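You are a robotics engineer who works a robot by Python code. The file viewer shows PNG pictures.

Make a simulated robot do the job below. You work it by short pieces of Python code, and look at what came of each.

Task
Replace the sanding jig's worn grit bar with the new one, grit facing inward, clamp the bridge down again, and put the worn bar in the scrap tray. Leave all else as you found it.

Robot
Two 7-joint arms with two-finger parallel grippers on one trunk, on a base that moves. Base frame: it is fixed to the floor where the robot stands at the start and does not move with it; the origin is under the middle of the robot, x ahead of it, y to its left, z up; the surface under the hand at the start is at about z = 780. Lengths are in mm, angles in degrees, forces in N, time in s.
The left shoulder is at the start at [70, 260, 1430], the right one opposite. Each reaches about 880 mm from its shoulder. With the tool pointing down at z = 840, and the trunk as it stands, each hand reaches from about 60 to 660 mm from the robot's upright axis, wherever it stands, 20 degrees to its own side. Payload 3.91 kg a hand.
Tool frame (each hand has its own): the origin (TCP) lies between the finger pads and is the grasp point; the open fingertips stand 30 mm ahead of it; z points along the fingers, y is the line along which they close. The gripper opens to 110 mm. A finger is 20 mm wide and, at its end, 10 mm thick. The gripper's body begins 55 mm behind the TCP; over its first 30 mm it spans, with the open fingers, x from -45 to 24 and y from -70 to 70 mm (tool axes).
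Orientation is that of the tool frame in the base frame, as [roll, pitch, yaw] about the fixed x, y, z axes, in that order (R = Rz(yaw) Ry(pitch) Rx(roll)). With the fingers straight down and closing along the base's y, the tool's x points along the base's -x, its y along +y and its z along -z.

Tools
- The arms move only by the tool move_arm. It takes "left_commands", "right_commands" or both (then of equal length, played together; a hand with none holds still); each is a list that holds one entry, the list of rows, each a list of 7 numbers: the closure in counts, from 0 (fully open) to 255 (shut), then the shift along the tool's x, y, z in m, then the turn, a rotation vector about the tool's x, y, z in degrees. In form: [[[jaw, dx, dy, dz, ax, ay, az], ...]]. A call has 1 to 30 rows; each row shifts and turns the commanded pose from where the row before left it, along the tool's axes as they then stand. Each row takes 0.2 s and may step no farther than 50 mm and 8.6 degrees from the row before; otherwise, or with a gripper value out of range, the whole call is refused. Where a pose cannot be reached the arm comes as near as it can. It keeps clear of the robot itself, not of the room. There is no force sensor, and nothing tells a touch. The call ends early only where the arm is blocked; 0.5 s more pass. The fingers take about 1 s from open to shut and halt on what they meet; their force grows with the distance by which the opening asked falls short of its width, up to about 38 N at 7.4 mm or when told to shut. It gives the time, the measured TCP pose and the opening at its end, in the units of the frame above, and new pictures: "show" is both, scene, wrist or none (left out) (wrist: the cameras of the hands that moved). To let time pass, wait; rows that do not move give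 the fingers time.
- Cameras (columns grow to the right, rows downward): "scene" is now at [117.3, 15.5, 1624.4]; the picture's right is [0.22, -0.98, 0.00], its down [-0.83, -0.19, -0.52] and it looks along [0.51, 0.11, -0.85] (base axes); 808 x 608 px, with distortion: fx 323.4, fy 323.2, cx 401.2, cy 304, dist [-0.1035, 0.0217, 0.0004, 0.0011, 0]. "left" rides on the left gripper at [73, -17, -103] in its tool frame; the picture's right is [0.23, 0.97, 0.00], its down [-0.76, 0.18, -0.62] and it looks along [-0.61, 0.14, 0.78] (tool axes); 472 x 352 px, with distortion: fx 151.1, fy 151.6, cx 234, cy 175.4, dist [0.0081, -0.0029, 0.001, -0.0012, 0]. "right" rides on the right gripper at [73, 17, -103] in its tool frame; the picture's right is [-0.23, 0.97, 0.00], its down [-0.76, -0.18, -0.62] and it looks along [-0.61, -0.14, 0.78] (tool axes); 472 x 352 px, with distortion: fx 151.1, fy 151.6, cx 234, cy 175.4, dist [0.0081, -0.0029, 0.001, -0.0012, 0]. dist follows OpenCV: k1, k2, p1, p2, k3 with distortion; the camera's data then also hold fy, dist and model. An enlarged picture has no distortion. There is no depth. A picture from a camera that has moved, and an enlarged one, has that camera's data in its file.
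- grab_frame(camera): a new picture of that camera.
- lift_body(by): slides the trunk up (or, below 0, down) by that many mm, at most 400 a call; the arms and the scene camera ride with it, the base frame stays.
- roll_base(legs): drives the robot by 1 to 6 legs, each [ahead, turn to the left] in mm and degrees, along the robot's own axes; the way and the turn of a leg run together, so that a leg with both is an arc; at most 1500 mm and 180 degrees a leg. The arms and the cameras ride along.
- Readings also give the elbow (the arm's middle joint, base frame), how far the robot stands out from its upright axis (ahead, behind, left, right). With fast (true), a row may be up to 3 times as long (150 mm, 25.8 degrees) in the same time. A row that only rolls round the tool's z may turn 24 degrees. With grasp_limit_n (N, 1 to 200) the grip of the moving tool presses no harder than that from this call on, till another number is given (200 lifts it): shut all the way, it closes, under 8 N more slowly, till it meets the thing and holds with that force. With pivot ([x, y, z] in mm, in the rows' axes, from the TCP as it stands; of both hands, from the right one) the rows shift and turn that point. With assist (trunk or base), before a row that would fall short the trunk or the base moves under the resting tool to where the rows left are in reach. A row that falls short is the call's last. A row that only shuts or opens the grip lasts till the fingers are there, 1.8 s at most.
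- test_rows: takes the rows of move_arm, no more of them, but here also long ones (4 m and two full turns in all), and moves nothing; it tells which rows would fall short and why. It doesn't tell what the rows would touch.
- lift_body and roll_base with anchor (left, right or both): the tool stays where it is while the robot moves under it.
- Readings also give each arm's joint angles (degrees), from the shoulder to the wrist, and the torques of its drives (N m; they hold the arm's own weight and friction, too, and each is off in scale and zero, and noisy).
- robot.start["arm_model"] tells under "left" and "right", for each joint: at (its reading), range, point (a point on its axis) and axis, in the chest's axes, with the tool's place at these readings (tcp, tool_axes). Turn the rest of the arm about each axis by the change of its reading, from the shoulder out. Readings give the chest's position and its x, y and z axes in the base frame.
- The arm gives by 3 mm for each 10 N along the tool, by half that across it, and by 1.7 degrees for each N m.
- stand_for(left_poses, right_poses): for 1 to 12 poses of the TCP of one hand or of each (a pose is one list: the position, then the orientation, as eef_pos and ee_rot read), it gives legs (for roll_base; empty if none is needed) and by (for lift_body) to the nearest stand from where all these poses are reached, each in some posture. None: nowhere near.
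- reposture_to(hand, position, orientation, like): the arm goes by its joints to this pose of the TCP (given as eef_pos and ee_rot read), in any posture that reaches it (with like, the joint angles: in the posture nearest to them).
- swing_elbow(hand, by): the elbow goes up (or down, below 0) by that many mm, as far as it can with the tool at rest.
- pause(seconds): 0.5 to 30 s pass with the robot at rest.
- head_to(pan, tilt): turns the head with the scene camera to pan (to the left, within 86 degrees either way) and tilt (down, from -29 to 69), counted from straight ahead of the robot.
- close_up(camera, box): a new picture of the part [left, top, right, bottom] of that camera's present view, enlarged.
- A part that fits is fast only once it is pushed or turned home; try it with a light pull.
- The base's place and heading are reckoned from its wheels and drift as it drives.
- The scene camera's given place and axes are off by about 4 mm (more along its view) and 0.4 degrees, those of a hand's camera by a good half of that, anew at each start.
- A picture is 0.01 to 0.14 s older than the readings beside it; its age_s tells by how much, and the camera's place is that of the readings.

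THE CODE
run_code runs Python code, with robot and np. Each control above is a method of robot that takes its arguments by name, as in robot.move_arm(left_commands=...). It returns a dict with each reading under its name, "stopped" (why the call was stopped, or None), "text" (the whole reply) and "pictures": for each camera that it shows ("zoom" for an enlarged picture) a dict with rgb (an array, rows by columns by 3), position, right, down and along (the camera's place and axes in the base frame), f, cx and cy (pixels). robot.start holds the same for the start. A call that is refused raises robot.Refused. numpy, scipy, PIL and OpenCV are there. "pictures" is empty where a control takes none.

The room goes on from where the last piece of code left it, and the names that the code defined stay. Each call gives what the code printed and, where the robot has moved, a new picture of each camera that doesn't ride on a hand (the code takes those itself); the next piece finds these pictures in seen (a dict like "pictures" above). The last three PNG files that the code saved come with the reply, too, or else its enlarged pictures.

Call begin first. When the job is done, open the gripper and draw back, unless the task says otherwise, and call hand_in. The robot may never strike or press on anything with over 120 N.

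Request:
begin()

```text
The code runs in /workdir/runs/start0.
clock: 0.0
left_eef_pos: [499.5, 340.5, 1040.8]
left_ee_rot: [-179.9, 0.0, -179.9]
left_opening: 110.2
left_joint angles: [77.9, 45.6, -95.7, 96.7, -76.6, -10.1, 140.3]
left_joint torques: [20.62, 2.75, 9.16, -0.88, -0.08, -0.07, 0.08]
left_elbow: [349.9, 508.2, 1367.8]
right_eef_pos: [442.7, -115.6, 979.9]
right_ee_rot: [-180.0, 0.2, 180.0]
right_opening: 109.9
right_joint angles: [10.8, -4.2, -20.9, 103.7, 0.0, -115.2, 21.2]
right_joint torques: [12.19, -4.0, -0.73, 8.73, -0.15, 0.01, -0.06]
right_elbow: [167.8, -223.3, 1064.9]
trunk travel left (down, up): [-940.0, 0.0]
robot x, y, heading: [2.1, 4.6, 0.0]
stands out: [571.0, 284.0, 582.0, 323.0]
chest position: [-0.4, -0.4, 1429.4]
chest axes: [[1.0, 0.0, -0.0002], [0.0, 1.0, -0.0001], [0.0002, 0.0001, 1.0]]
head pan, tilt: [12.8, 58.7]
at 0 s; pictures: scene
```

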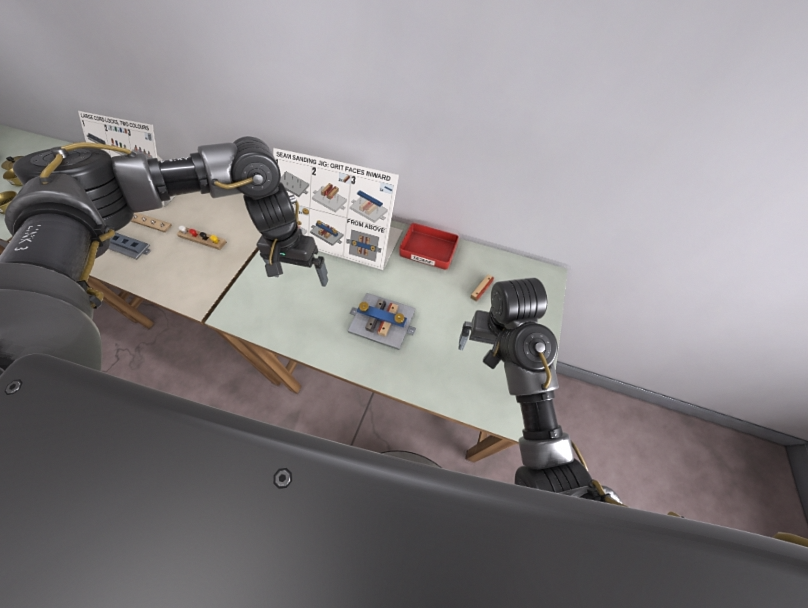

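```python
from PIL import Image
def save(p,name):
    Image.fromarray(p['rgb']).save(name)
r=robot.close_up(camera='scene',box=[265,140,405,275]); save(r['pictures']['zoom'],'a.png')
r=robot.close_up(camera='scene',box=[335,280,430,360]); save(r['pictures']['zoom'],'b.png')
r=robot.close_up(camera='scene',box=[390,210,520,320]); save(r['pictures']['zoom'],'c.png')
print(r['text']); print(r['pictures']['zoom'].keys()); print(robot.start.keys()); print(robot.start['arm_model'])
```

```text
5.42 times; it has an f, cx and cy of its own
dict_keys(['position', 'right', 'down', 'along', 'f', 'cx', 'cy', 'age_s', 'rgb'])
dict_keys(['stopped', 'text', 'clock', 'left_eef_pos', 'left_ee_rot', 'left_opening', 'left_joint angles', 'left_joint torques', 'left_elbow', 'right_eef_pos', 'right_ee_rot', 'right_opening', 'right_joint angles', 'right_joint torques', 'right_elbow', 'trunk travel left (down, up)', 'robot x, y, heading', 'stands out', 'chest position', 'chest axes', 'head pan, tilt', 'pictures', 'arm_model'])
{'left': {'at': [77.86, 45.57, -95.71, 96.66, -76.61, -10.06, 140.34], 'range': [[-66.0, 170.0], [-23.0, 147.0], [-147.0, 147.0], [2.0, 144.0], [-84.0, 84.0], [-115.0, 115.0], [-172.0, 172.0]], 'point': [[69.8, 187.6, 0.1], [69.8, 259.9, 0.1], [147.5, 341.0, -16.6], [349.6, 508.6, -63.2], [510.0, 348.3, -121.5], [499.6, 339.7, -197.9], [499.6, 339.7, -252.9]], 'axis': [[0.0, -1.0, -0.0001], [0.2102, -0.0001, 0.9777], [-0.6844, -0.7142, 0.147], [-0.2787, 0.0698, -0.9578], [-0.7579, -0.6285, 0.1747], [-0.6383, 0.7698, 0.0], [0.0, 0.0, 1.0]], 'slides': [False, False, False, False, False, False, False], 'tcp': [499.6, 339.7, -387.9], 'tool_axes': [[-1.0, -0.0002, 0.0], [-0.0002, 1.0, 0.0], [0.0, 0.0, -1.0]]}, 'right': {'at': [10.77, -4.16, -20.85, 103.72, -0.01, -115.17, 21.24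], 'range': [[-66.0, 170.0], [-23.0, 147.0], [-147.0, 147.0], [2.0, 144.0], [-84.0, 84.0], [-115.0, 115.0], [-172.0, 172.0]], 'point': [[69.8, -188.0, 0.1], [69.8, -260.4, 0.0], [90.9, -252.1, -111.2], [168.7, -221.9, -364.5], [376.6, -141.0, -293.5], [441.9, -115.6, -260.4], [442.0, -115.6, -315.4]], 'axis': [[0.0, -1.0, -0.0001], [-0.9824, 0.0, -0.1869], [0.1865, 0.0726, -0.9798], [0.3623, -0.9321, -0.0001], [0.3978, 0.1547, -0.9043], [0.3625, -0.932, 0.0], [0.0016, 0.0007, -1.0]], 'slides': [False, False, False, False, False, False, False], 'tcp': [442.2, -115.5, -450.4], 'tool_axes': [[-1.0, -0.0001, -0.0016], [-0.0001, 1.0, 0.0007], [0.0016, 0.0007, -1.0]]}}
at 0 s; pictures: a.png, b.png, c.png
```

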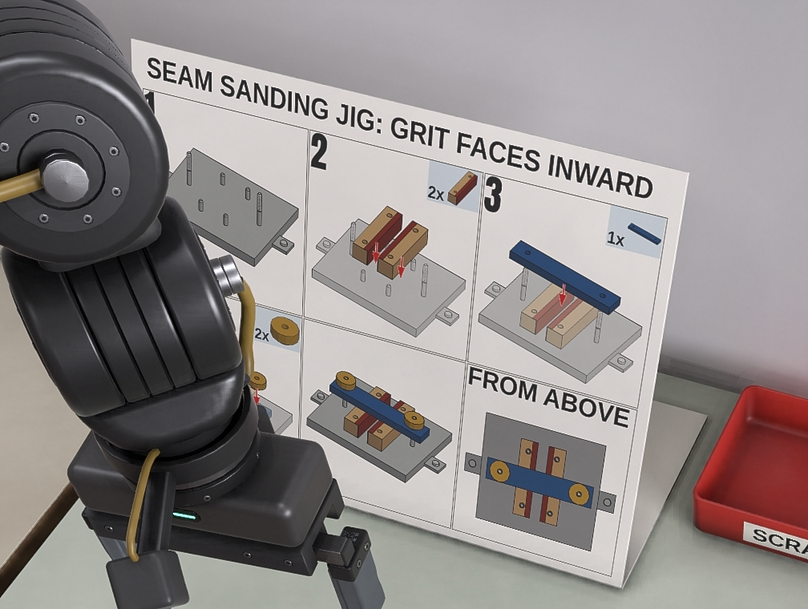

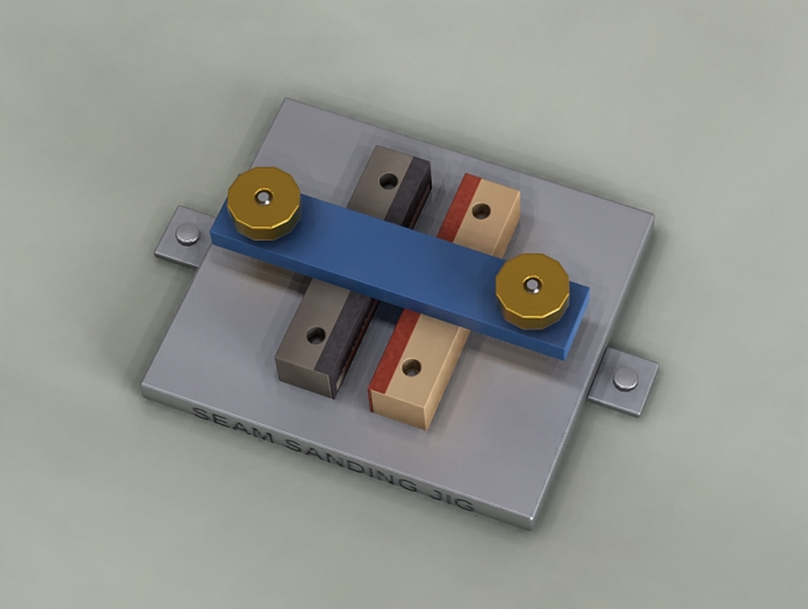

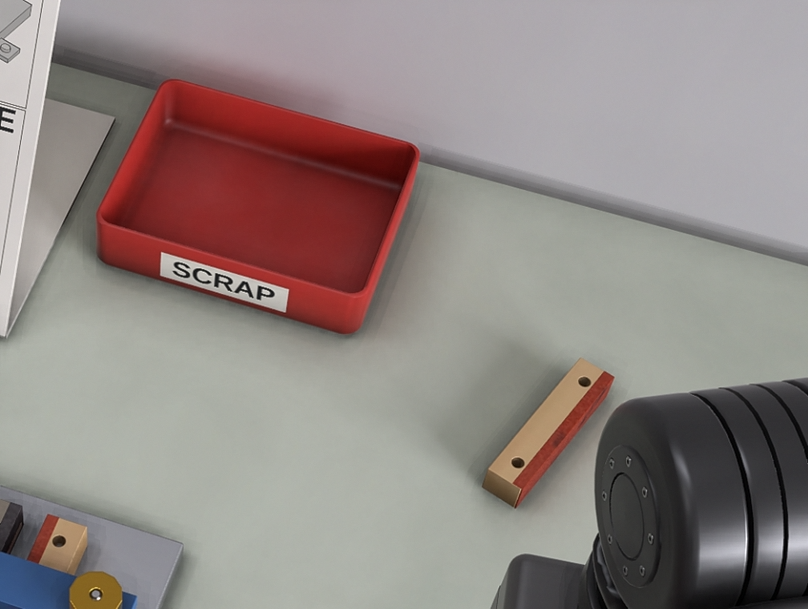

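```python
import cv2
from scipy.spatial.transform import Rotation as Rot
S={}
def upd(r):
    for k,v in r.items():
        if k not in('pictures','text'): S[k]=v
    return r
upd(robot.start)
def pose(h):
    return np.array(S[h+'_eef_pos'],float), Rot.from_euler('xyz',S[h+'_ee_rot'],degrees=True)
def Rdown(yaw=0,tilt=0):
    # yaw 0: closing along base y, tool x along -x
    return Rot.from_euler('z',yaw,degrees=True)*Rot.from_euler('xyz',[180,0,180],degrees=True)*Rot.from_euler('y',tilt,degrees=True)
JAW={'left':0,'right':0}
def jaw_of(mm): return int(round(np.clip(255*(1-mm/110),0,255)))
def mkrows(p0,R0,p1,R1,jaw,step=40,astep=8,n=None):
    d=p1-p0; rv=(R0.inv()*R1).as_rotvec()
    if n is None: n=max(1,int(np.ceil(np.linalg.norm(d)/step)),int(np.ceil(np.degrees(np.linalg.norm(rv))/astep)))
    rows=[];Rc=R0
    for i in range(n):
        rows.append([jaw]+list(Rc.inv().apply(d/n)/1000)+list(np.degrees(rv/n)))
        Rc=Rc*Rot.from_rotvec(rv/n)
    return [[float(x) for x in r] for r in rows]
def st(h):
    print(h,S[h+'_eef_pos'],S[h+'_ee_rot'],'open',S[h+'_opening'],'q',S[h+'_joint angles'],'stop',S.get('stopped'),'t',S['clock'])
def send(h,rows,**kw):
    for i in range(0,len(rows),30):
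        r=upd(robot.move_arm(**{h+'_commands':[rows[i:i+30]]},**kw))
        if r['stopped']: print('STOP',r['text']); break
    return r
def go(h,p=None,R=None,jaw=None,step=40,astep=8,quiet=False,**kw):
    p0,R0=pose(h)
    p=p0 if p is None else np.array(p,float); R=R0 if R is None else R
    if jaw is not None: JAW[h]=jaw
    r=send(h,mkrows(p0,R0,p,R,JAW[h],step,astep),**kw)
    if not quiet: st(h)
    return r
def test(h,p,R):
    p0,R0=pose(h)
    rows=mkrows(p0,R0,np.array(p,float),R,JAW[h],step=48,astep=8.5)
    print(robot.test_rows(**{h+'_commands':[rows]})['text'])
def grab(c,name=None):
    p=robot.grab_frame(camera=c)['pictures'][c]
    if name: save(p,name)
    return p
def zoom(c,box,name=None):
    p=robot.close_up(camera=c,box=[int(b) for b in box])['pictures']['zoom']
    if name: save(p,name)
    return p
def ray(p,u,v):
    if 'dist' in p and p['dist'] is not None:
        K=np.array([[p['f'],0,p['cx']],[0,p.get('fy',p['f']),p['cy']],[0,0,1]])
        x,y=cv2.undistortPoints(np.array([[[u,v]]],float),K,np.array(p['dist'],float))[0,0]
    else: x=(u-p['cx'])/p['f']; y=(v-p['cy'])/p['f']
    d=np.array(p['along'])+x*np.array(p['right'])+y*np.array(p['down'])
    return np.array(p['position'],float),d/np.linalg.norm(d)
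def onz(p,u,v,z):
    o,d=ray(p,u,v); return o+d*(z-o[2])/d[2]
def proj(p,P):
    q=np.array(P,float)-np.array(p['position'])
    c=np.array([q@np.array(p['right']),q@np.array(p['down']),q@np.array(p['along'])])
    if 'dist' in p and p['dist'] is not None:
        K=np.array([[p['f'],0,p['cx']],[0,p.get('fy',p['f']),p['cy']],[0,0,1]])
        return cv2.projectPoints(c[None],np.zeros(3),np.zeros(3),K,np.array(p['dist'],float))[0][0,0]
    return np.array([p['cx']+p['f']*c[0]/c[2],p['cy']+p['f']*c[1]/c[2]])
def tri(*obs):
    A=np.zeros((3,3));b=np.zeros(3);rs=[]
    for p,u,v in obs:
        o,d=ray(p,u,v);M=np.eye(3)-np.outer(d,d);A+=M;b+=M@o;rs.append((o,M))
    X=np.linalg.solve(A,b)
    return X,[round(float(np.linalg.norm(M@(X-o))),2) for o,M in rs]
np.set_printoptions(precision=2,suppress=True)
Z0=zoom('scene',[335,280,430,360]); Z1=zoom('scene',[390,210,520,320])
for n,uv,z in [('nutL',(264,197),830),('nutR',(533,285),830),('c1',(286,98),790),('c2',(654,214),790),('c3',(532,520),790),('c4',(142,385),790)]:
    print(n,onz(Z0,*uv,z))
for n,uv,z in [('h1',(584,381),800),('h2',(517,463),800),('t1',(170,80),815),('t2',(418,147),815),('t3',(360,295),815),('t4',(98,215),815)]:
    print(n,onz(Z1,*uv,z))
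go('left',[400,420,1040])
zoom('scene',[265,140,405,275],'a.png')
zoom('scene',[275,190,345,260],'b.png')
print({k:v for k,v in grab('right','c.png').items() if k!='rgb'})
```

```text
nutL [558.39 225.5  830.  ]
nutR [543.86 117.47 830.  ]
c1 [627.94 240.52 790.  ]
c2 [607.29  83.   790.  ]
c3 [468.86 100.79 790.  ]
c4 [490.05 257.99 790.  ]
h1 [ 760.01 -122.47  800.  ]
h2 [694.63 -90.47 800.  ]
t1 [927.65 157.32 815.  ]
t2 [905.45  -4.55 815.  ]
t3 [781.68  13.32 815.  ]
t4 [807.53 176.9  815.  ]
left [403.6, 421.9, 1042.4] [-179.9, 0.0, -179.9] open 110.2 q [77.9, 64.4, -100.2, 113.5, -72.5, -13.1, 137.6] stop None t 1.4
{'position': array([ 369.1,  -99.8, 1082.2]), 'right': array([ 0.23,  0.97, -0.  ]), 'down': array([ 0.76, -0.18,  0.62]), 'along': array([ 0.61, -0.14, -0.78]), 'f': 151.1, 'cx': 234.0, 'cy': 175.4, 'fy': 151.6, 'dist': array([ 0.01, -0.  ,  0.  , -0.  ,  0.  ]), 'model': 'radial', 'age_s': 0.046}
at 1 s; pictures: scene, a.png, b.png, c.png
```

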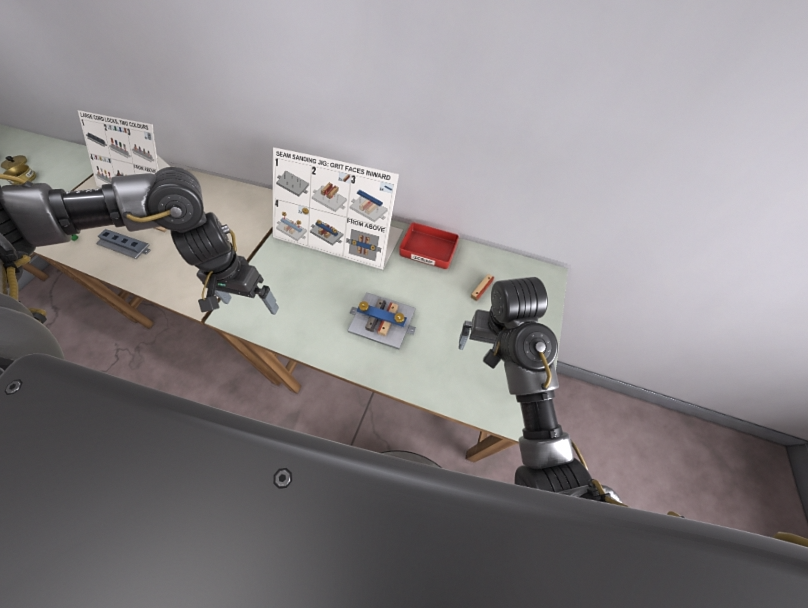

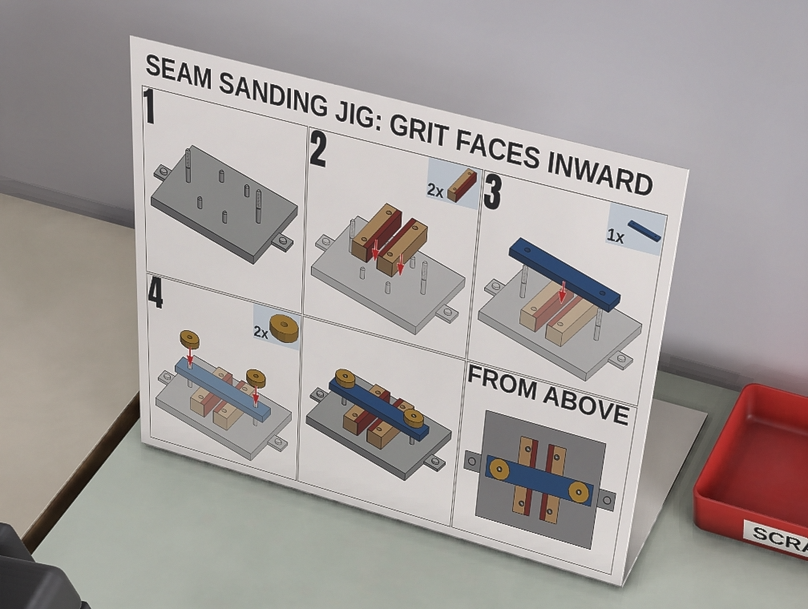

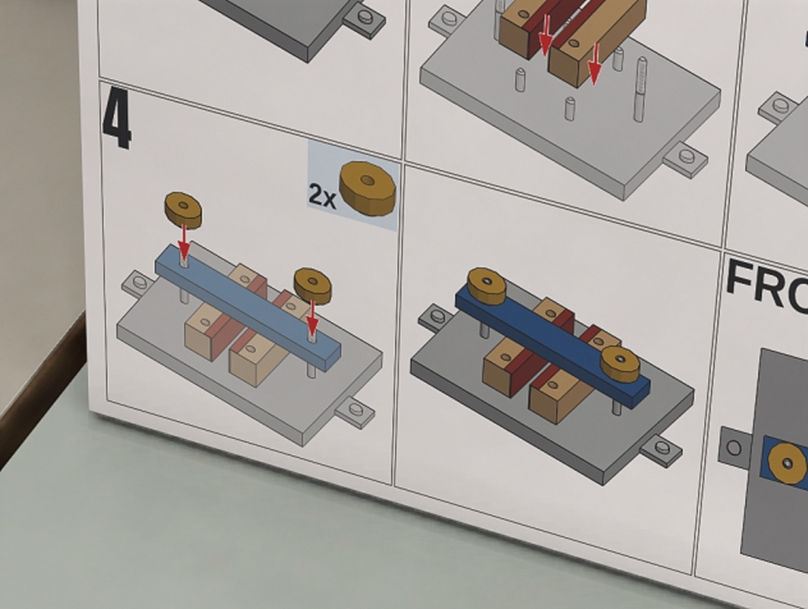

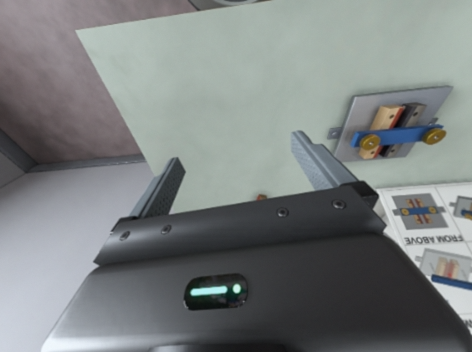

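```python
sc=seen['scene']
for uv in [(207,322),(370,389),(515,442),(567,265),(275,240),(385,269),(402,217)]:
    print(uv,onz(sc,*uv,780))
def eul(R): return list(R.as_euler('xyz',degrees=True))
print(robot.stand_for(left_poses=[[558,225,850]+eul(Rdown(0)),[544,117,850]+eul(Rdown(0)),[855,85,850]+eul(Rdown(0))],right_poses=[[727,-106,810]+eul(Rdown(0)),[550,190,830]+eul(Rdown(0))])['text'])
print(robot.pause(seconds=1)['text'])
```

```text
(207, 322) [422.51 694.82 780.  ]
(370, 389) [341.9  150.85 780.  ]
(515, 442) [ 288.78 -234.93  780.  ]
(567, 265) [ 892.16 -384.73  780.  ]
(275, 240) [777.27 624.4  780.  ]
(385, 269) [735.84 209.81 780.  ]
(402, 217) [982.89 208.65 780.  ]
legs: [[0.0, 21.8], [403.9, 0.0], [0.0, -36.8]]
by: -100.0
clock: 2.5
left_eef_pos: [403.1, 422.3, 1042.5]
left_ee_rot: [-179.9, 0.0, -179.9]
left_opening: 110.2
left_joint angles: [77.9, 64.3, -100.2, 113.5, -72.5, -13.0, 137.6]
left_joint torques: [14.93, 3.9, 8.42, -0.6, -0.04, -0.04, 0.05]
left_elbow: [255.3, 589.0, 1380.6]
right_eef_pos: [442.6, -115.3, 979.9]
right_ee_rot: [-180.0, 0.2, 180.0]
right_opening: 109.9
right_joint angles: [10.9, -4.2, -20.9, 103.9, 0.0, -115.5, 21.3]
right_joint torques: [12.32, -4.12, -0.92, 8.49, -0.14, 0.04, -0.02]
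right_elbow: [169.6, -218.5, 1062.2]
trunk travel left (down, up): [-940.0, 0.0]
robot x, y, heading: [2.1, 4.6, 0.0]
stands out: [492.0, 284.0, 662.0, 323.0]
chest position: [-0.0, 1.4, 1427.7]
chest axes: [[1.0, 0.0, 0.0], [0.0, 1.0, -0.0003], [0.0, 0.0003, 1.0]]
head pan, tilt: [12.8, 58.7]
at 2 s; pictures: scene
```

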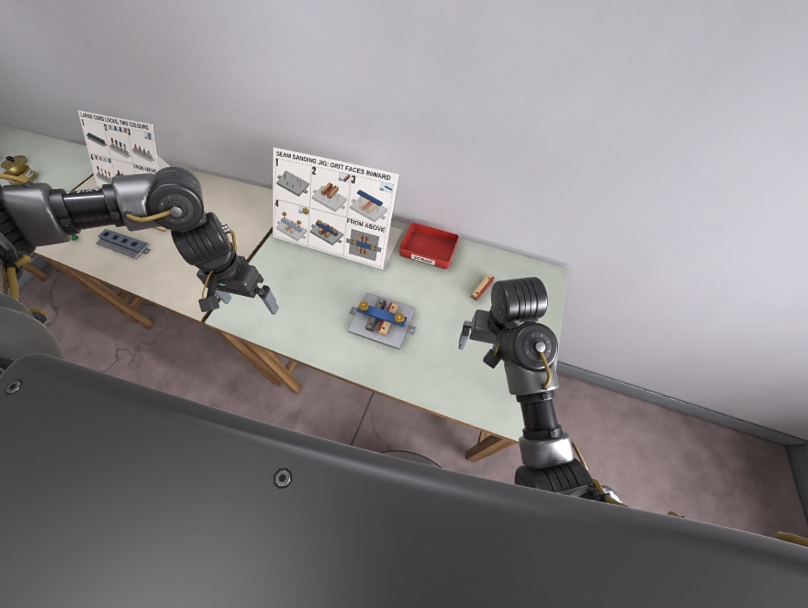

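```python
upd(robot.pause(seconds=0.5))
z=zoom('scene',[200,310,540,500],'a.png')
for uv,zz in [((297,391),0),((470,458),0),((410,452),300),((410,452),200),((410,452),100)]:
    print(uv,onz(sc,*uv,zz))
```

```text
(297, 391) [451.59 639.42   0.  ]
(470, 458) [ 332.34 -263.39    0.  ]
(410, 452) [265.6   14.88 300.  ]
(410, 452) [276.76  14.87 200.  ]
(410, 452) [287.92  14.85 100.  ]
at 3 s; pictures: scene, a.png
```

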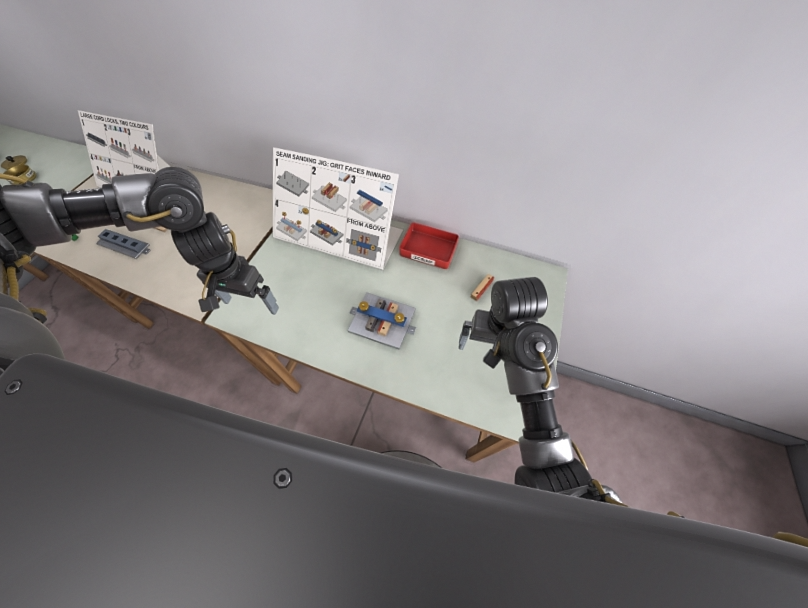

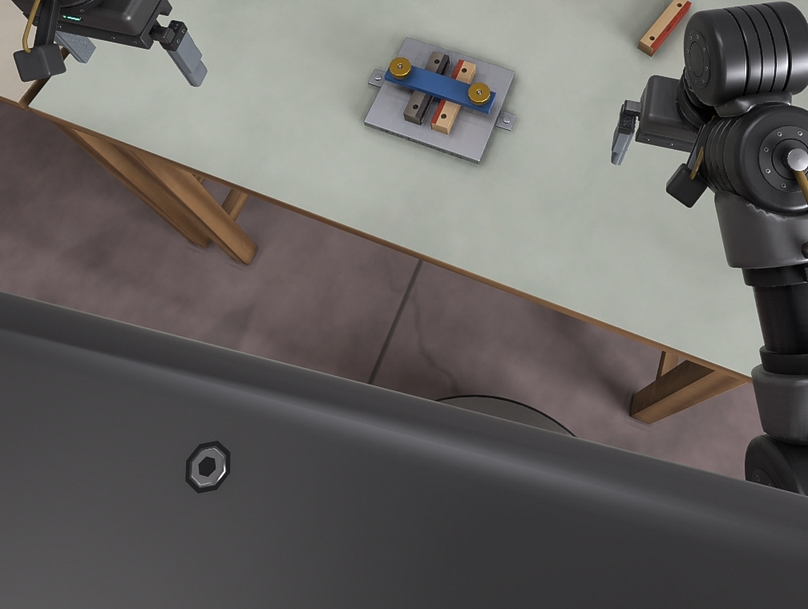

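```python
r=upd(robot.roll_base(legs=[[0,20],[120,0],[0,-20]])); print(r['text'])
test('left',[550,170,900],Rdown(0))
test('left',[550,170,830],Rdown(-8))
test('right',[727,-106,820],Rdown(-26))
test('right',[550,190,830],Rdown(-8))
test('left',[840,90,860],Rdown(-8))
```

```text
clock: 6.9
left_eef_pos: [517.7, 462.0, 1042.3]
left_ee_rot: [-179.9, 0.0, -179.8]
left_opening: 110.2
left_joint angles: [77.8, 64.4, -100.0, 113.5, -72.6, -13.1, 137.7]
left_joint torques: [15.28, 3.48, 8.39, -0.84, -0.1, -0.03, 0.11]
left_elbow: [371.6, 629.1, 1379.9]
right_eef_pos: [557.6, -75.2, 979.6]
right_ee_rot: [-180.0, 0.1, -179.9]
right_opening: 109.9
right_joint angles: [10.9, -4.2, -20.9, 104.0, 0.0, -115.5, 21.3]
right_joint torques: [12.14, -3.84, -0.78, 8.46, -0.12, 0.01, -0.05]
right_elbow: [284.2, -178.3, 1064.4]
trunk travel left (down, up): [-938.0, 2.0]
robot x, y, heading: [115.6, 36.6, 0.0]
stands out: [492.0, 284.0, 661.0, 323.0]
chest position: [116.2, 40.2, 1426.7]
chest axes: [[1.0, 0.0008, -0.0005], [-0.0008, 1.0, 0.0001], [0.0005, -0.0001, 1.0]]
head pan, tilt: [12.8, 58.7]
every row is in reach
every row is in reach
right hand would fall short: row 5 (row 5: the arm is stretched; short by 5.0 mm and 0.0 degrees; the last pose is in reach with the trunk moved by -100.0 mm; with assist the robot looks for a place from which the rows are in reach)
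right hand would fall short: row 3, 4, 5, 6, 7 (row 3: the arm would meet the robot's body; short by 28.0 mm and 1.0 degrees; the last pose is in reach with the trunk moved by -300.0 mm; with assist the robot looks for a place from which the rows are in reach)
left hand would fall short: row 9, 10, 11 (row 9: joint 3 at its end (1 is at the shoulder); short by 40.0 mm and 1.0 degrees; the last pose is in reach with the trunk moved by -300.0 mm; with assist the robot looks for a place from which the rows are in reach)
at 7 s; pictures: scene
```

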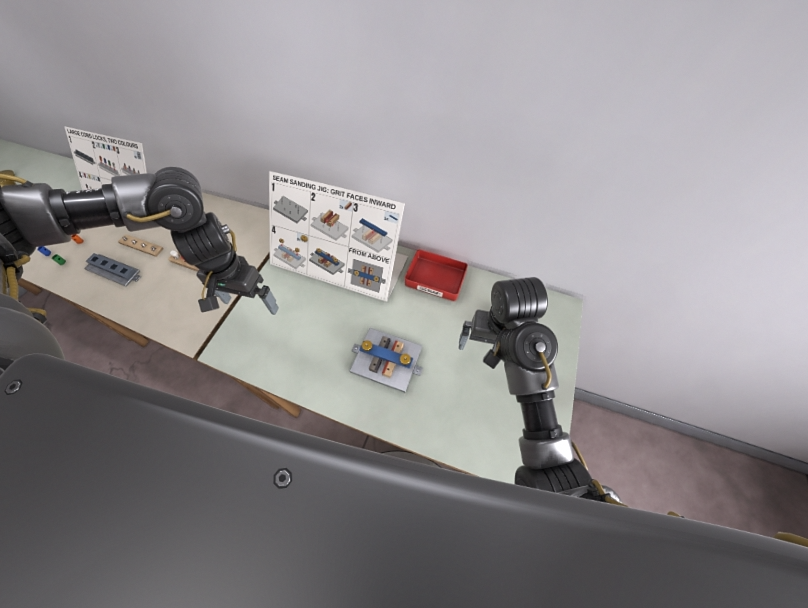

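```python
AM=robot.start['arm_model']
def fk(h,q,all=False):
    m=AM[h];R=Rot.identity();t=np.zeros(3);pts=[]
    for i in range(7):
        a=np.array(m['axis'][i]);p=np.array(m['point'][i])
        pts.append(R.apply(p)+t)
        Ri=Rot.from_rotvec(a/np.linalg.norm(a)*np.radians(q[i]-m['at'][i]))
        t=R.apply(p-Ri.apply(p))+t;R=R*Ri
    C=np.array(S['chest axes']).T;c=np.array(S['chest position'])
    P=C@(R.apply(m['tcp'])+t)+c
    Rt=Rot.from_matrix(C@R.as_matrix()@np.array(m['tool_axes']).T)
    return (P,Rt,[C@x+c for x in pts]) if all else (P,Rt)
for h in('left','right'):
    P,R=fk(h,S[h+'_joint angles']);print(P,R.as_euler('xyz',degrees=True),S[h+'_eef_pos'])
try:
    r=upd(robot.reposture_to(hand='right',position=[560,-260,1080],orientation=eul(Rdown(0)),like=[77.9,50,-96,100,-76,-10,138])); print(r['text'])
except robot.Refused as e: print(e)
```

```text
[ 518.28  463.24 1040.88] [ 179.97   -0.01 -179.81] [517.7, 462.0, 1042.3]
[558.54 -74.55 978.44] [ 179.94    0.15 -179.96] [557.6, -75.2, 979.6]
clock: 10.2
left_eef_pos: [518.1, 462.3, 1041.9]
left_ee_rot: [-179.9, -0.1, -179.8]
left_opening: 110.2
left_joint angles: [77.2, 64.1, -100.2, 113.0, -71.9, -13.4, 137.2]
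left_joint torques: [15.49, 4.83, 8.62, -0.34, -0.12, -0.04, 0.12]
left_elbow: [370.6, 629.1, 1386.1]
right_eef_pos: [559.0, -260.7, 1079.7]
right_ee_rot: [179.8, 0.1, -179.9]
right_opening: 109.9
right_joint angles: [93.4, 43.9, -115.3, 116.1, -67.8, -7.7, 160.1]
right_joint torques: [18.7, -0.83, 5.5, 1.52, -0.17, 0.18, -0.07]
right_elbow: [478.0, -464.7, 1436.8]
trunk travel left (down, up): [-938.0, 2.0]
robot x, y, heading: [115.6, 36.7, 0.1]
stands out: [509.0, 284.0, 661.0, 579.0]
chest position: [115.1, 40.4, 1431.7]
chest axes: [[1.0, 0.0009, 0.0], [-0.0009, 1.0, 0.0001], [0.0, -0.0001, 1.0]]
head pan, tilt: [12.8, 58.7]
at 10 s; pictures: scene
```

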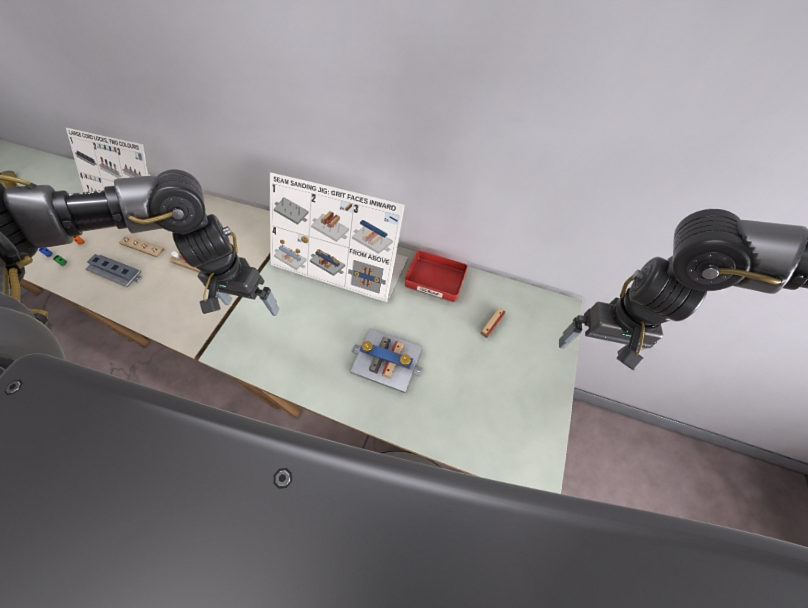

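```python
r=upd(robot.lift_body(by=-120)); st('left'); st('right'); print(S['chest position'])
test('right',[727,-106,820],Rdown(-26))
test('right',[727,-106,820],Rdown(64))
test('right',[550,190,830],Rdown(82))
test('left',[840,90,860],Rdown(-8))
Z2=zoom('scene',[335,325,435,425],'a.png')
go('left',[500,300,950],Rdown(-8))
go('left',[520,175,920],Rdown(-8))
L0=grab('left','b.png')
```

```text
left [518.3, 463.9, 926.5] [-179.9, 0.0, -179.8] open 110.2 q [78.3, 64.4, -100.7, 113.5, -72.3, -13.0, 137.6] stop None t 12.2
right [559.3, -259.6, 964.0] [179.8, 0.0, -179.8] open 109.9 q [94.3, 43.8, -115.5, 116.6, -68.1, -7.0, 160.5] stop None t 12.2
[115.3, 39.9, 1309.8]
every row is in reach
every row is in reach
right hand would fall short: row 10 (row 10: joint 2 at its end (1 is at the shoulder); short by 23.0 mm and 4.0 degrees; the last pose is in reach with the trunk moved by -150.0 mm; with assist the robot looks for a place from which the rows are in reach)
left hand would fall short: row 10, 11 (row 10: joint 3 at its end (1 is at the shoulder); short by 43.0 mm and 1.0 degrees; the last pose is in reach with the trunk moved by -200.0 mm; with assist the robot looks for a place from which the rows are in reach)
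left [498.3, 296.4, 946.7] [179.9, 0.1, 171.8] open 110.2 q [88.8, 38.9, -113.2, 128.4, -71.5, -15.5, 169.0] stop None t 14.4
left [513.1, 230.5, 929.0] [-180.0, -0.4, 171.8] open 110.2 q [76.3, 29.4, -97.9, 120.3, -83.3, -17.3, 172.5] stop None t 16.1
at 16 s; pictures: scene, a.png, b.png
```

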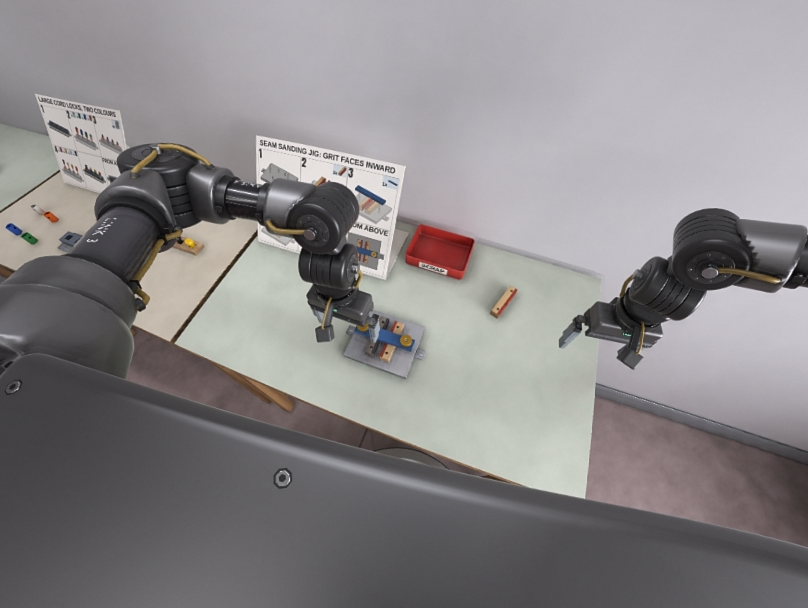

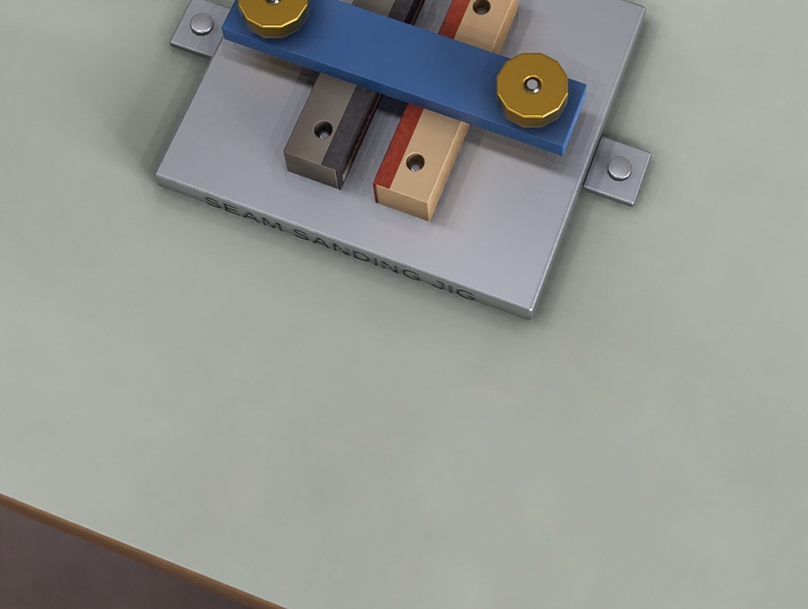

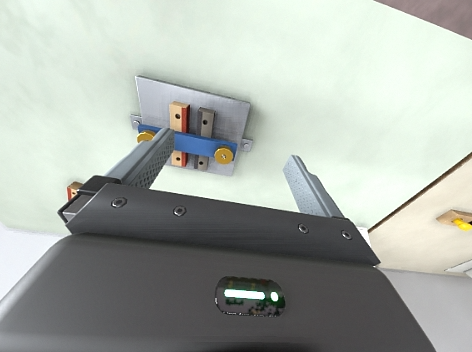

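```python
def err(h,p,R):
    p0,R0=pose(h); return np.array(p)-p0, np.degrees((R*R0.inv()).as_rotvec())
go('left',None,Rdown(-98))
go('left',[545,130,930],Rdown(-98))
print(err('left',[545,130,930],Rdown(-98)))
send('left',[[0,0,0,0,0,0,0]]*2); st('left')
go('left',[545,130,930],Rdown(-98))
go('left',[545,130,930],Rdown(-98))
L1=grab('left','b.png')
```

```text
left [513.8, 229.0, 930.8] [179.7, 0.3, 81.7] open 110.2 q [87.7, 26.4, -116.0, 121.3, -67.1, -15.6, 83.8] stop None t 18.8
left [545.9, 131.4, 928.9] [179.9, -0.2, 82.4] open 110.2 q [86.4, 11.4, -111.8, 107.3, -69.6, -9.9, 87.2] stop None t 19.9
(array([-0.9, -1.4,  1.1]), array([-0.18,  0.13, -0.4 ]))
left [546.0, 131.7, 929.0] [179.8, -0.2, 82.4] open 110.2 q [86.4, 11.5, -111.9, 107.5, -69.5, -10.1, 87.3] stop None t 20.3
left [545.0, 130.6, 931.4] [-179.6, 0.0, 81.9] open 110.2 q [86.4, 11.4, -111.8, 107.3, -69.4, -9.6, 86.7] stop None t 20.9
left [544.2, 129.5, 928.7] [179.9, -0.1, 81.9] open 110.2 q [86.2, 11.1, -111.9, 107.3, -69.5, -10.2, 87.0] stop None t 21.3
at 21 s; pictures: scene, b.png
```

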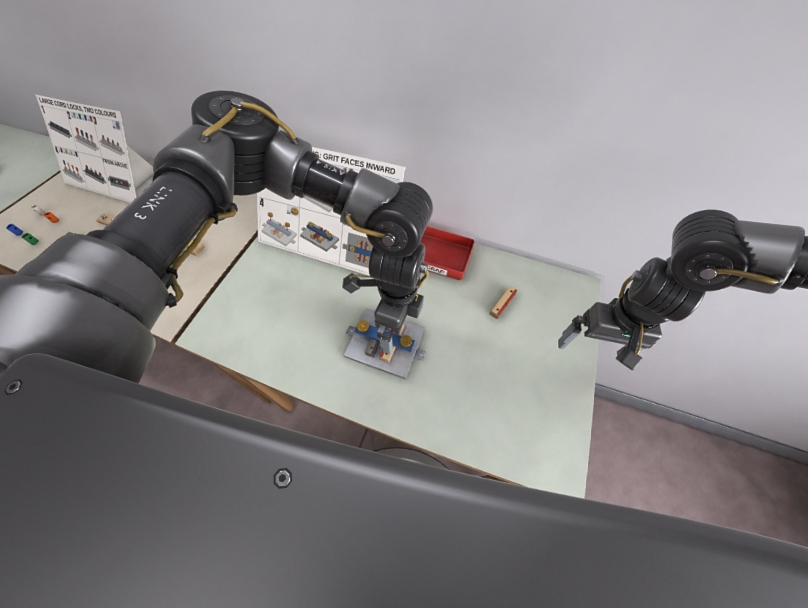

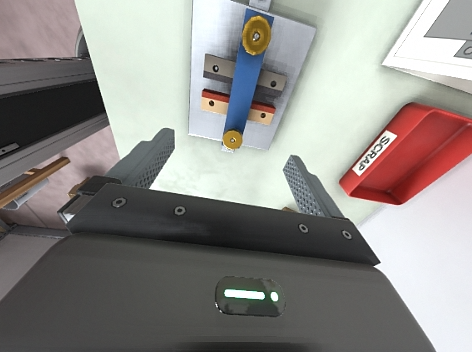

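```python
def zoomat(c,P,half,name=None,base=None):
    b=base or grab(c)
    u,v=proj(b,P);H,W=b['rgb'].shape[:2]
    hw=half;hh=half*H/W
    u=np.clip(u,hw,W-hw);v=np.clip(v,hh,H-hh)
    return zoom(c,[u-hw,v-hh,u+hw,v+hh],name)
J=np.array([552,172,815.])
go('left',[552,160,910],Rdown(-98))
V1=zoomat('left',J,100,'a.png')
go('left',[540,170,910],Rdown(-188))
V2=zoomat('left',J,100,'b.png')
go('left',[552,182,910],Rdown(-278))
V3=zoomat('left',J,100,'c.png')
print(V1['rgb'].shape,V1['f'])
```

```text
left [553.7, 158.5, 910.5] [179.9, -0.2, 81.9] open 110.2 q [84.8, 15.0, -114.2, 105.9, -66.7, -11.7, 81.4] stop None t 22.1
left [537.2, 171.3, 910.8] [179.5, 0.0, -8.0] open 110.2 q [90.2, 14.6, -123.2, 111.3, -58.1, -11.2, -4.7] stop None t 24.9
left [553.7, 181.3, 909.2] [179.9, 0.1, -97.7] open 110.2 q [91.6, 14.6, -126.5, 108.5, -55.1, -9.2, -97.3] stop None t 27.7
(351, 472, 3) 357.3
at 28 s; pictures: scene, a.png, b.png, c.png
```

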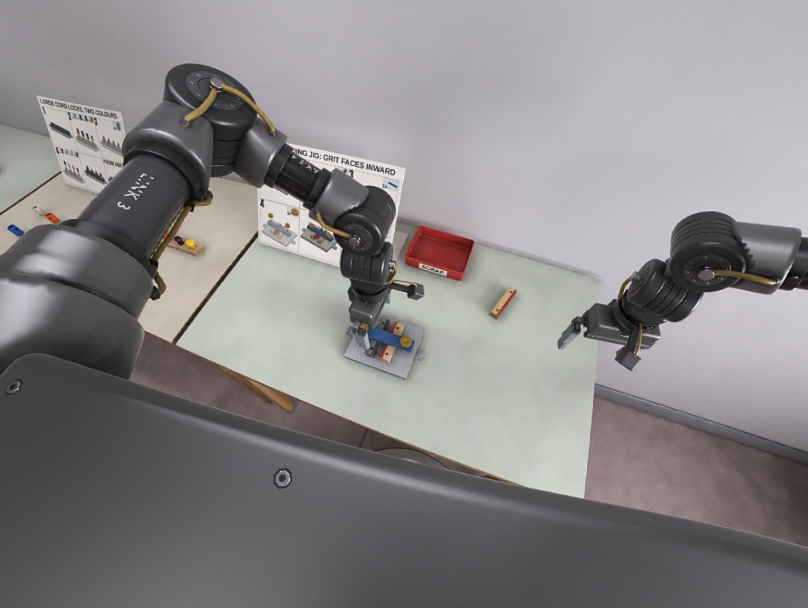

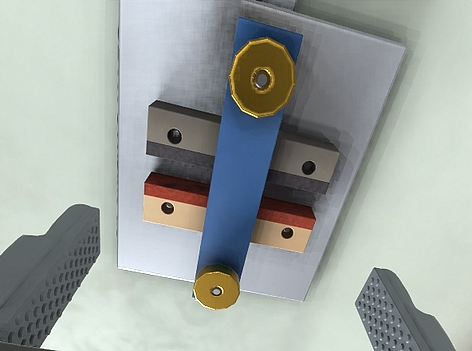

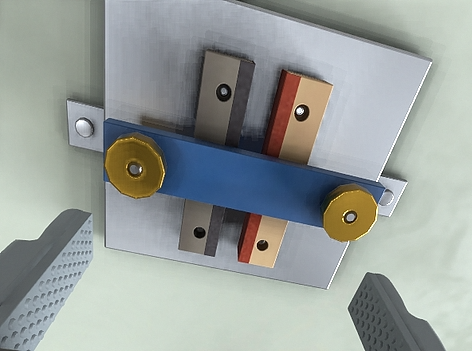

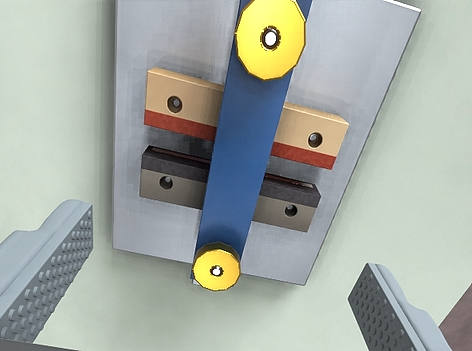

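```python
obs={
'nutL':[(V1,262,78),(V2,135,169),(V3,216,271)],
'nutR':[(V1,217,291),(V2,350,217),(V3,270,37)],
'wN':[(V1,174,136),(V2,199,233),(V3,291,210)],
'wF':[(V1,309,167),(V2,223,92),(V3,166,182)],
'gN':[(V1,167,207),(V2,262,245),(V3,315,139)],
'gF':[(V1,287,233),(V2,302,112),(V3,174,103)],
'pNR':[(V1,118,268),(V2,329,288),(V3,420,9)],
'pFR':[(V1,303,301),(V2,431,60)],
'pNL':[(V2,106,246),(V3,305,285)],
'pFL':[(V1,405,44),(V3,113,248)],
}
for k,o in obs.items(): print(k,*tri(*o))
def up(p,name,s=2):
    Image.fromarray(p['rgb']).resize((p['rgb'].shape[1]*s,p['rgb'].shape[0]*s),Image.BICUBIC).save(name)
for v in (V1,V2,V3): print({k:x for k,x in v.items() if k!='rgb'})
up(V1,'a.png');up(V2,'b.png');up(V3,'c.png')
```

```text
nutL [558.78 219.89 838.23] [0.32, 0.7, 0.6]
nutR [544.92 111.79 838.64] [0.93, 1.99, 1.17]
wN [517.99 189.67 814.24] [0.8, 1.51, 0.86]
wF [590.29 180.49 814.17] [0.74, 1.63, 0.99]
gN [512.85 151.03 813.21] [0.88, 1.56, 0.89]
gF [585.29 141.53 814.37] [0.9, 1.76, 1.0]
pNR [472.86  94.72 793.97] [0.88, 1.27, 0.59]
pFR [609.42  82.68 801.41] [1.14, 1.14]
pNL [491.52 255.25 790.67] [0.23, 0.23]
pFL [631.14 236.47 792.21] [0.19, 0.19]
{'position': array([ 547.8,  233.6, 1017.1]), 'right': array([1.  , 0.09, 0.  ]), 'down': array([ 0.07, -0.78,  0.62]), 'along': array([ 0.06, -0.62, -0.78]), 'f': 357.3, 'cx': 240.0, 'cy': 316.3, 'age_s': 0.02}
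{'position': array([ 611.3,  180.8, 1012.7]), 'right': array([ 0.09, -1.  ,  0.01]), 'down': array([-0.78, -0.06,  0.63]), 'along': array([-0.62, -0.06, -0.78]), 'f': 357.3, 'cx': 232.9, 'cy': 321.1, 'age_s': 0.032}
{'position': array([ 560.2,  108.7, 1013.5]), 'right': array([-1. , -0.1,  0. ]), 'down': array([-0.07,  0.78,  0.62]), 'along': array([-0.06,  0.62, -0.78]), 'f': 357.3, 'cx': 232.9, 'cy': 311.6, 'age_s': 0.026}
at 28 s; pictures: a.png, b.png, c.png
```

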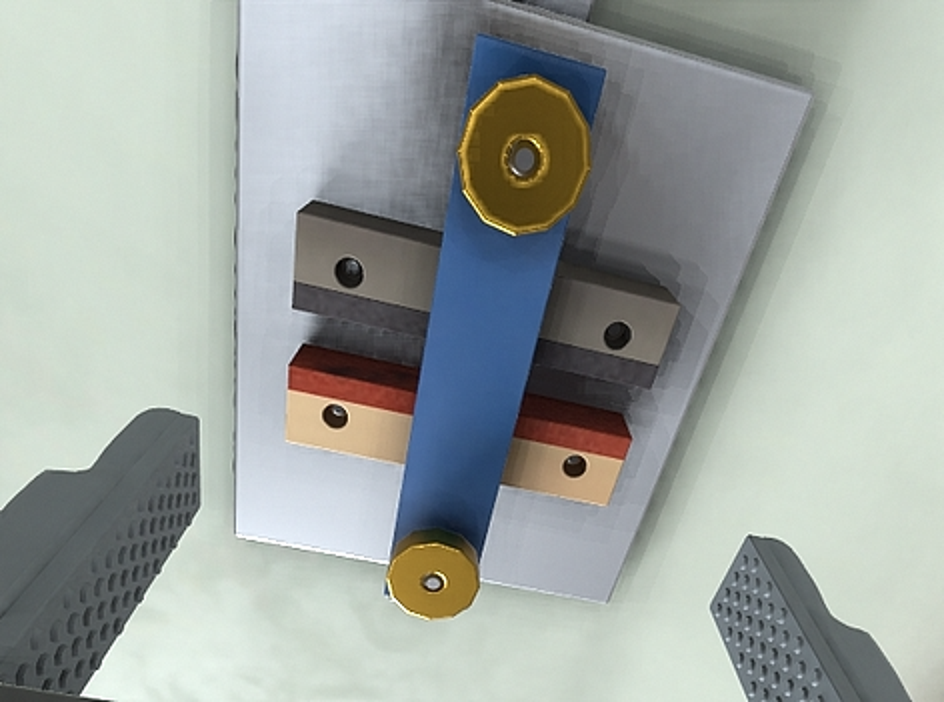

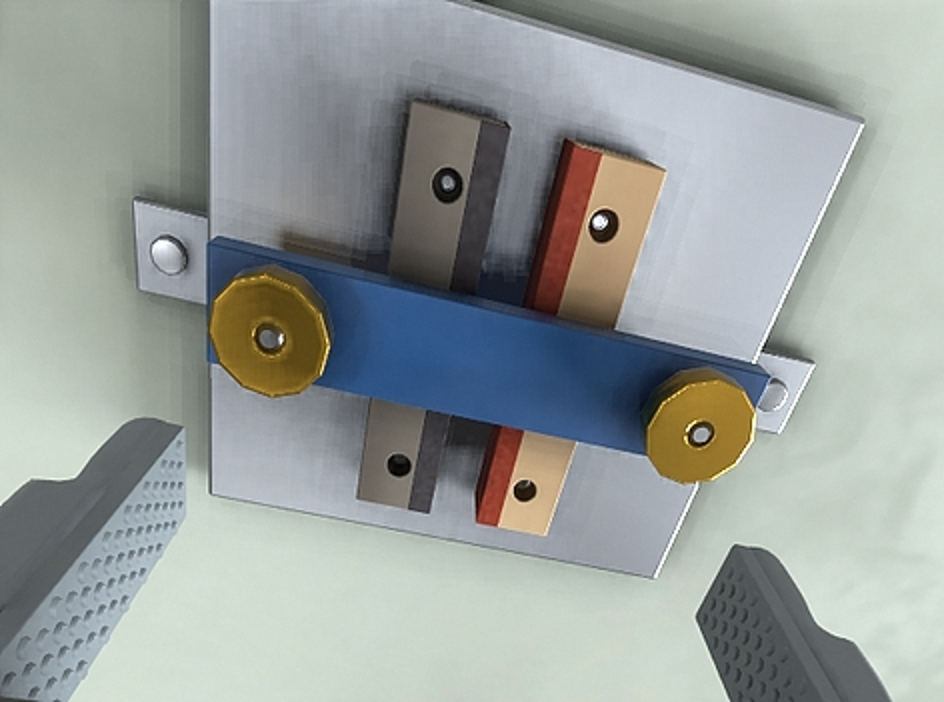

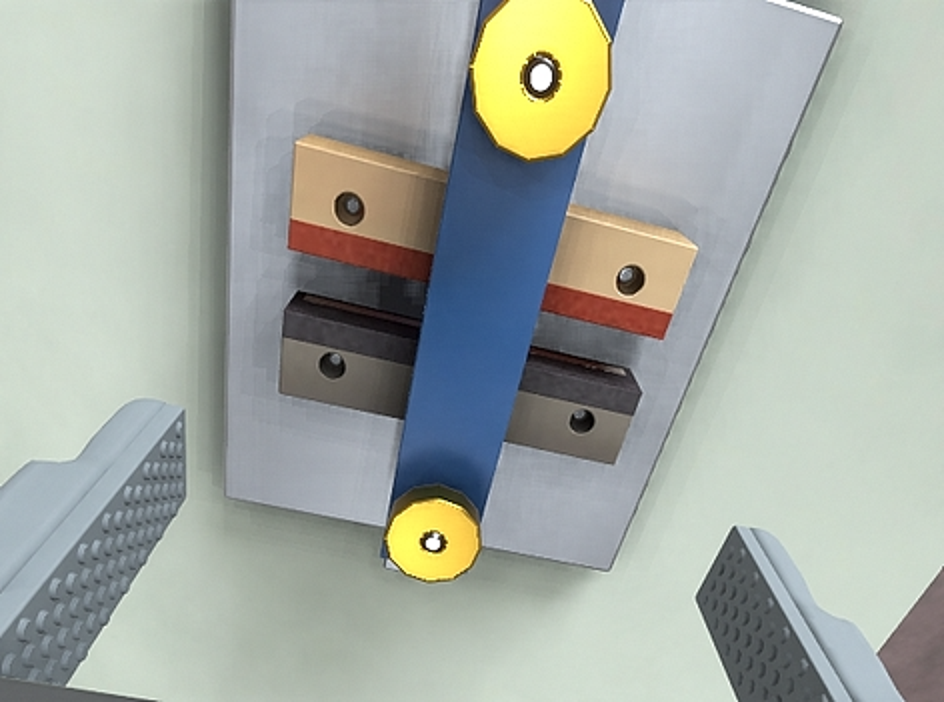

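```python
from scipy.optimize import least_squares
CAL={'left':np.zeros(6),'right':np.zeros(6),'scene':np.zeros(6)}
def cor(p,c):
    M=np.array([p['right'],p['down'],p['along']],float).T
    M2=M@Rot.from_rotvec(np.radians(c[3:])).as_matrix()
    q=dict(p);q['position']=np.array(p['position'])+M@c[:3];q['right'],q['down'],q['along']=M2.T
    return q
def h2(o): return [(p,(u-0.5)/2,(v-0.5)/2) for p,u,v in o]
obs={
'nutL':h2([(V1,525,156),(V2,270,338),(V3,433,541)]),
'nutR':h2([(V1,433,582),(V2,700,434),(V3,540,75)]),
'wN':h2([(V1,349,271),(V2,399,465),(V3,581,421)]),
'wF':h2([(V1,617,334),(V2,447,184),(V3,332,365)]),
'gN':h2([(V1,335,415),(V2,525,490),(V3,630,279)]),
'gF':h2([(V1,574,466),(V2,603,225),(V3,349,208)]),
'pNR':h2([(V1,235,534),(V2,656,577),(V3,842,20)]),
'pFR':h2([(V1,608,602),(V2,863,122)]),
'pNL':h2([(V2,211,493),(V3,610,570)]),
'pFL':h2([(V1,811,94),(V3,226,496)]),
}
def bundle(obs,c0=np.zeros(6),sp=0.6,sr=0.12):
    keys=list(obs);views=[]
    for k in keys:
        for p,u,v in obs[k]:
            if not any(p is w for w in views): views.append(p)
    vi=lambda p:[i for i,w in enumerate(views) if w is p][0]
    X0=np.concatenate([tri(*obs[k])[0] for k in keys])
    def f(x):
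        c=x[:6];X=x[6:6+len(X0)].reshape(-1,3);D=x[6+len(X0):].reshape(-1,6)
        cv=[cor(cor(w,c),D[i]) for i,w in enumerate(views)]
        res=[]
        for k,P in zip(keys,X):
            for p,u,v in obs[k]: res+=list((proj(cv[vi(p)],P)-[u,v])/0.7)
        return np.concatenate([res,c[:3]/2,c[3:]/0.25,(D[:,:3]/sp).ravel(),(D[:,3:]/sr).ravel()])
    s=least_squares(f,np.concatenate([c0,X0,np.zeros(6*len(views))]))
    x=s.x;print('cal',x[:6],'cost',s.cost);print(x[6+len(X0):].reshape(-1,6))
    return x[:6],dict(zip(keys,x[6:6+len(X0)].reshape(-1,3)))
c,PT=bundle(obs);CAL['left']=c
for k in PT:print(k,PT[k])
def ortho(p,C,z,yaw=0,half=(90,90),s=5,grid=10,name=None):
    # picture up = +x', left = +y'
    ex=np.array([np.cos(np.radians(yaw)),np.sin(np.radians(yaw)),0]);ey=np.array([-ex[1],ex[0],0])
    W=int(2*half[1]*s);H=int(2*half[0]*s)
    uu,vv=np.meshgrid(np.arange(W),np.arange(H))
    P=np.array([C[0],C[1],z])+(half[0]-vv/s)[...,None]*ex+(half[1]-uu/s)[...,None]*ey
    q=P-np.array(p['position']);a=q@np.array(p['along'])
    mx=p['cx']+p['f']*(q@np.array(p['right']))/a;my=p['cy']+p['f']*(q@np.array(p['down']))/a
    im=cv2.remap(p['rgb'],mx.astype('f4'),my.astype('f4'),cv2.INTER_CUBIC)
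    if grid:
        ov=im.copy()
        for g in range(-200,201,grid):
            x=int(round((half[1]-g)*s));y=int(round((half[0]-g)*s))
            col=(255,0,255) if g==0 else (0,255,0)
            cv2.line(ov,(x,0),(x,H),col,1);cv2.line(ov,(0,y),(W,y),col,1)
        im=cv2.addWeighted(im,0.65,ov,0.35,0)
        for g in range(-200,201,grid):
            x=int(round((half[1]-g)*s));y=int(round((half[0]-g)*s))
            cv2.putText(im,str(g),(x-10,12),0,0.35,(255,0,0),1);cv2.putText(im,str(g),(0,y+4),0,0.35,(255,0,0),1)
    if name: Image.fromarray(im).save(name)
    return im
J=(PT['wN']+PT['wF']+PT['gN']+PT['gF'])/4
d=PT['nutL']-PT['nutR'];JY=np.degrees(np.arctan2(-d[0],d[1]));print(J,JY,np.linalg.norm(d))
d=PT['wF']-PT['wN'];print(np.degrees(np.arctan2(d[1],d[0])),np.linalg.norm(d))
ortho(cor(V2,c),J,J[2],JY,name='a.png');ortho(cor(V2,c),J,PT['nutL'][2],JY,name='b.png');ortho(cor(V1,c),J,J[2]+10,JY,name='c.png');
```

```text
cal [ 1.02 -0.67 -0.49  0.1  -0.07 -0.07] cost 7.520325936201202
[[-0.46 -0.48  0.38  0.06 -0.03 -0.04]
 [ 0.61  0.19 -0.88 -0.03  0.06  0.03]
 [-0.06  0.22  0.46 -0.02 -0.04 -0.01]]
nutL [558.69 220.74 833.69]
nutR [544.52 110.29 834.39]
wN [517.42 189.93 809.74]
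wF [590.91 180.52 809.51]
gN [512.23 150.36 809.47]
gF [585.73 141.   809.94]
pNR [470.4   93.35 788.44]
pFR [611.52  77.45 791.87]
pNL [490.87 255.67 787.78]
pFL [631.98 237.04 789.54]
[551.57 165.45 809.67] -7.31023696574338 111.36363639560048
-7.29382510437202 74.0858800977341
at 28 s; pictures: a.png, b.png, c.png
```

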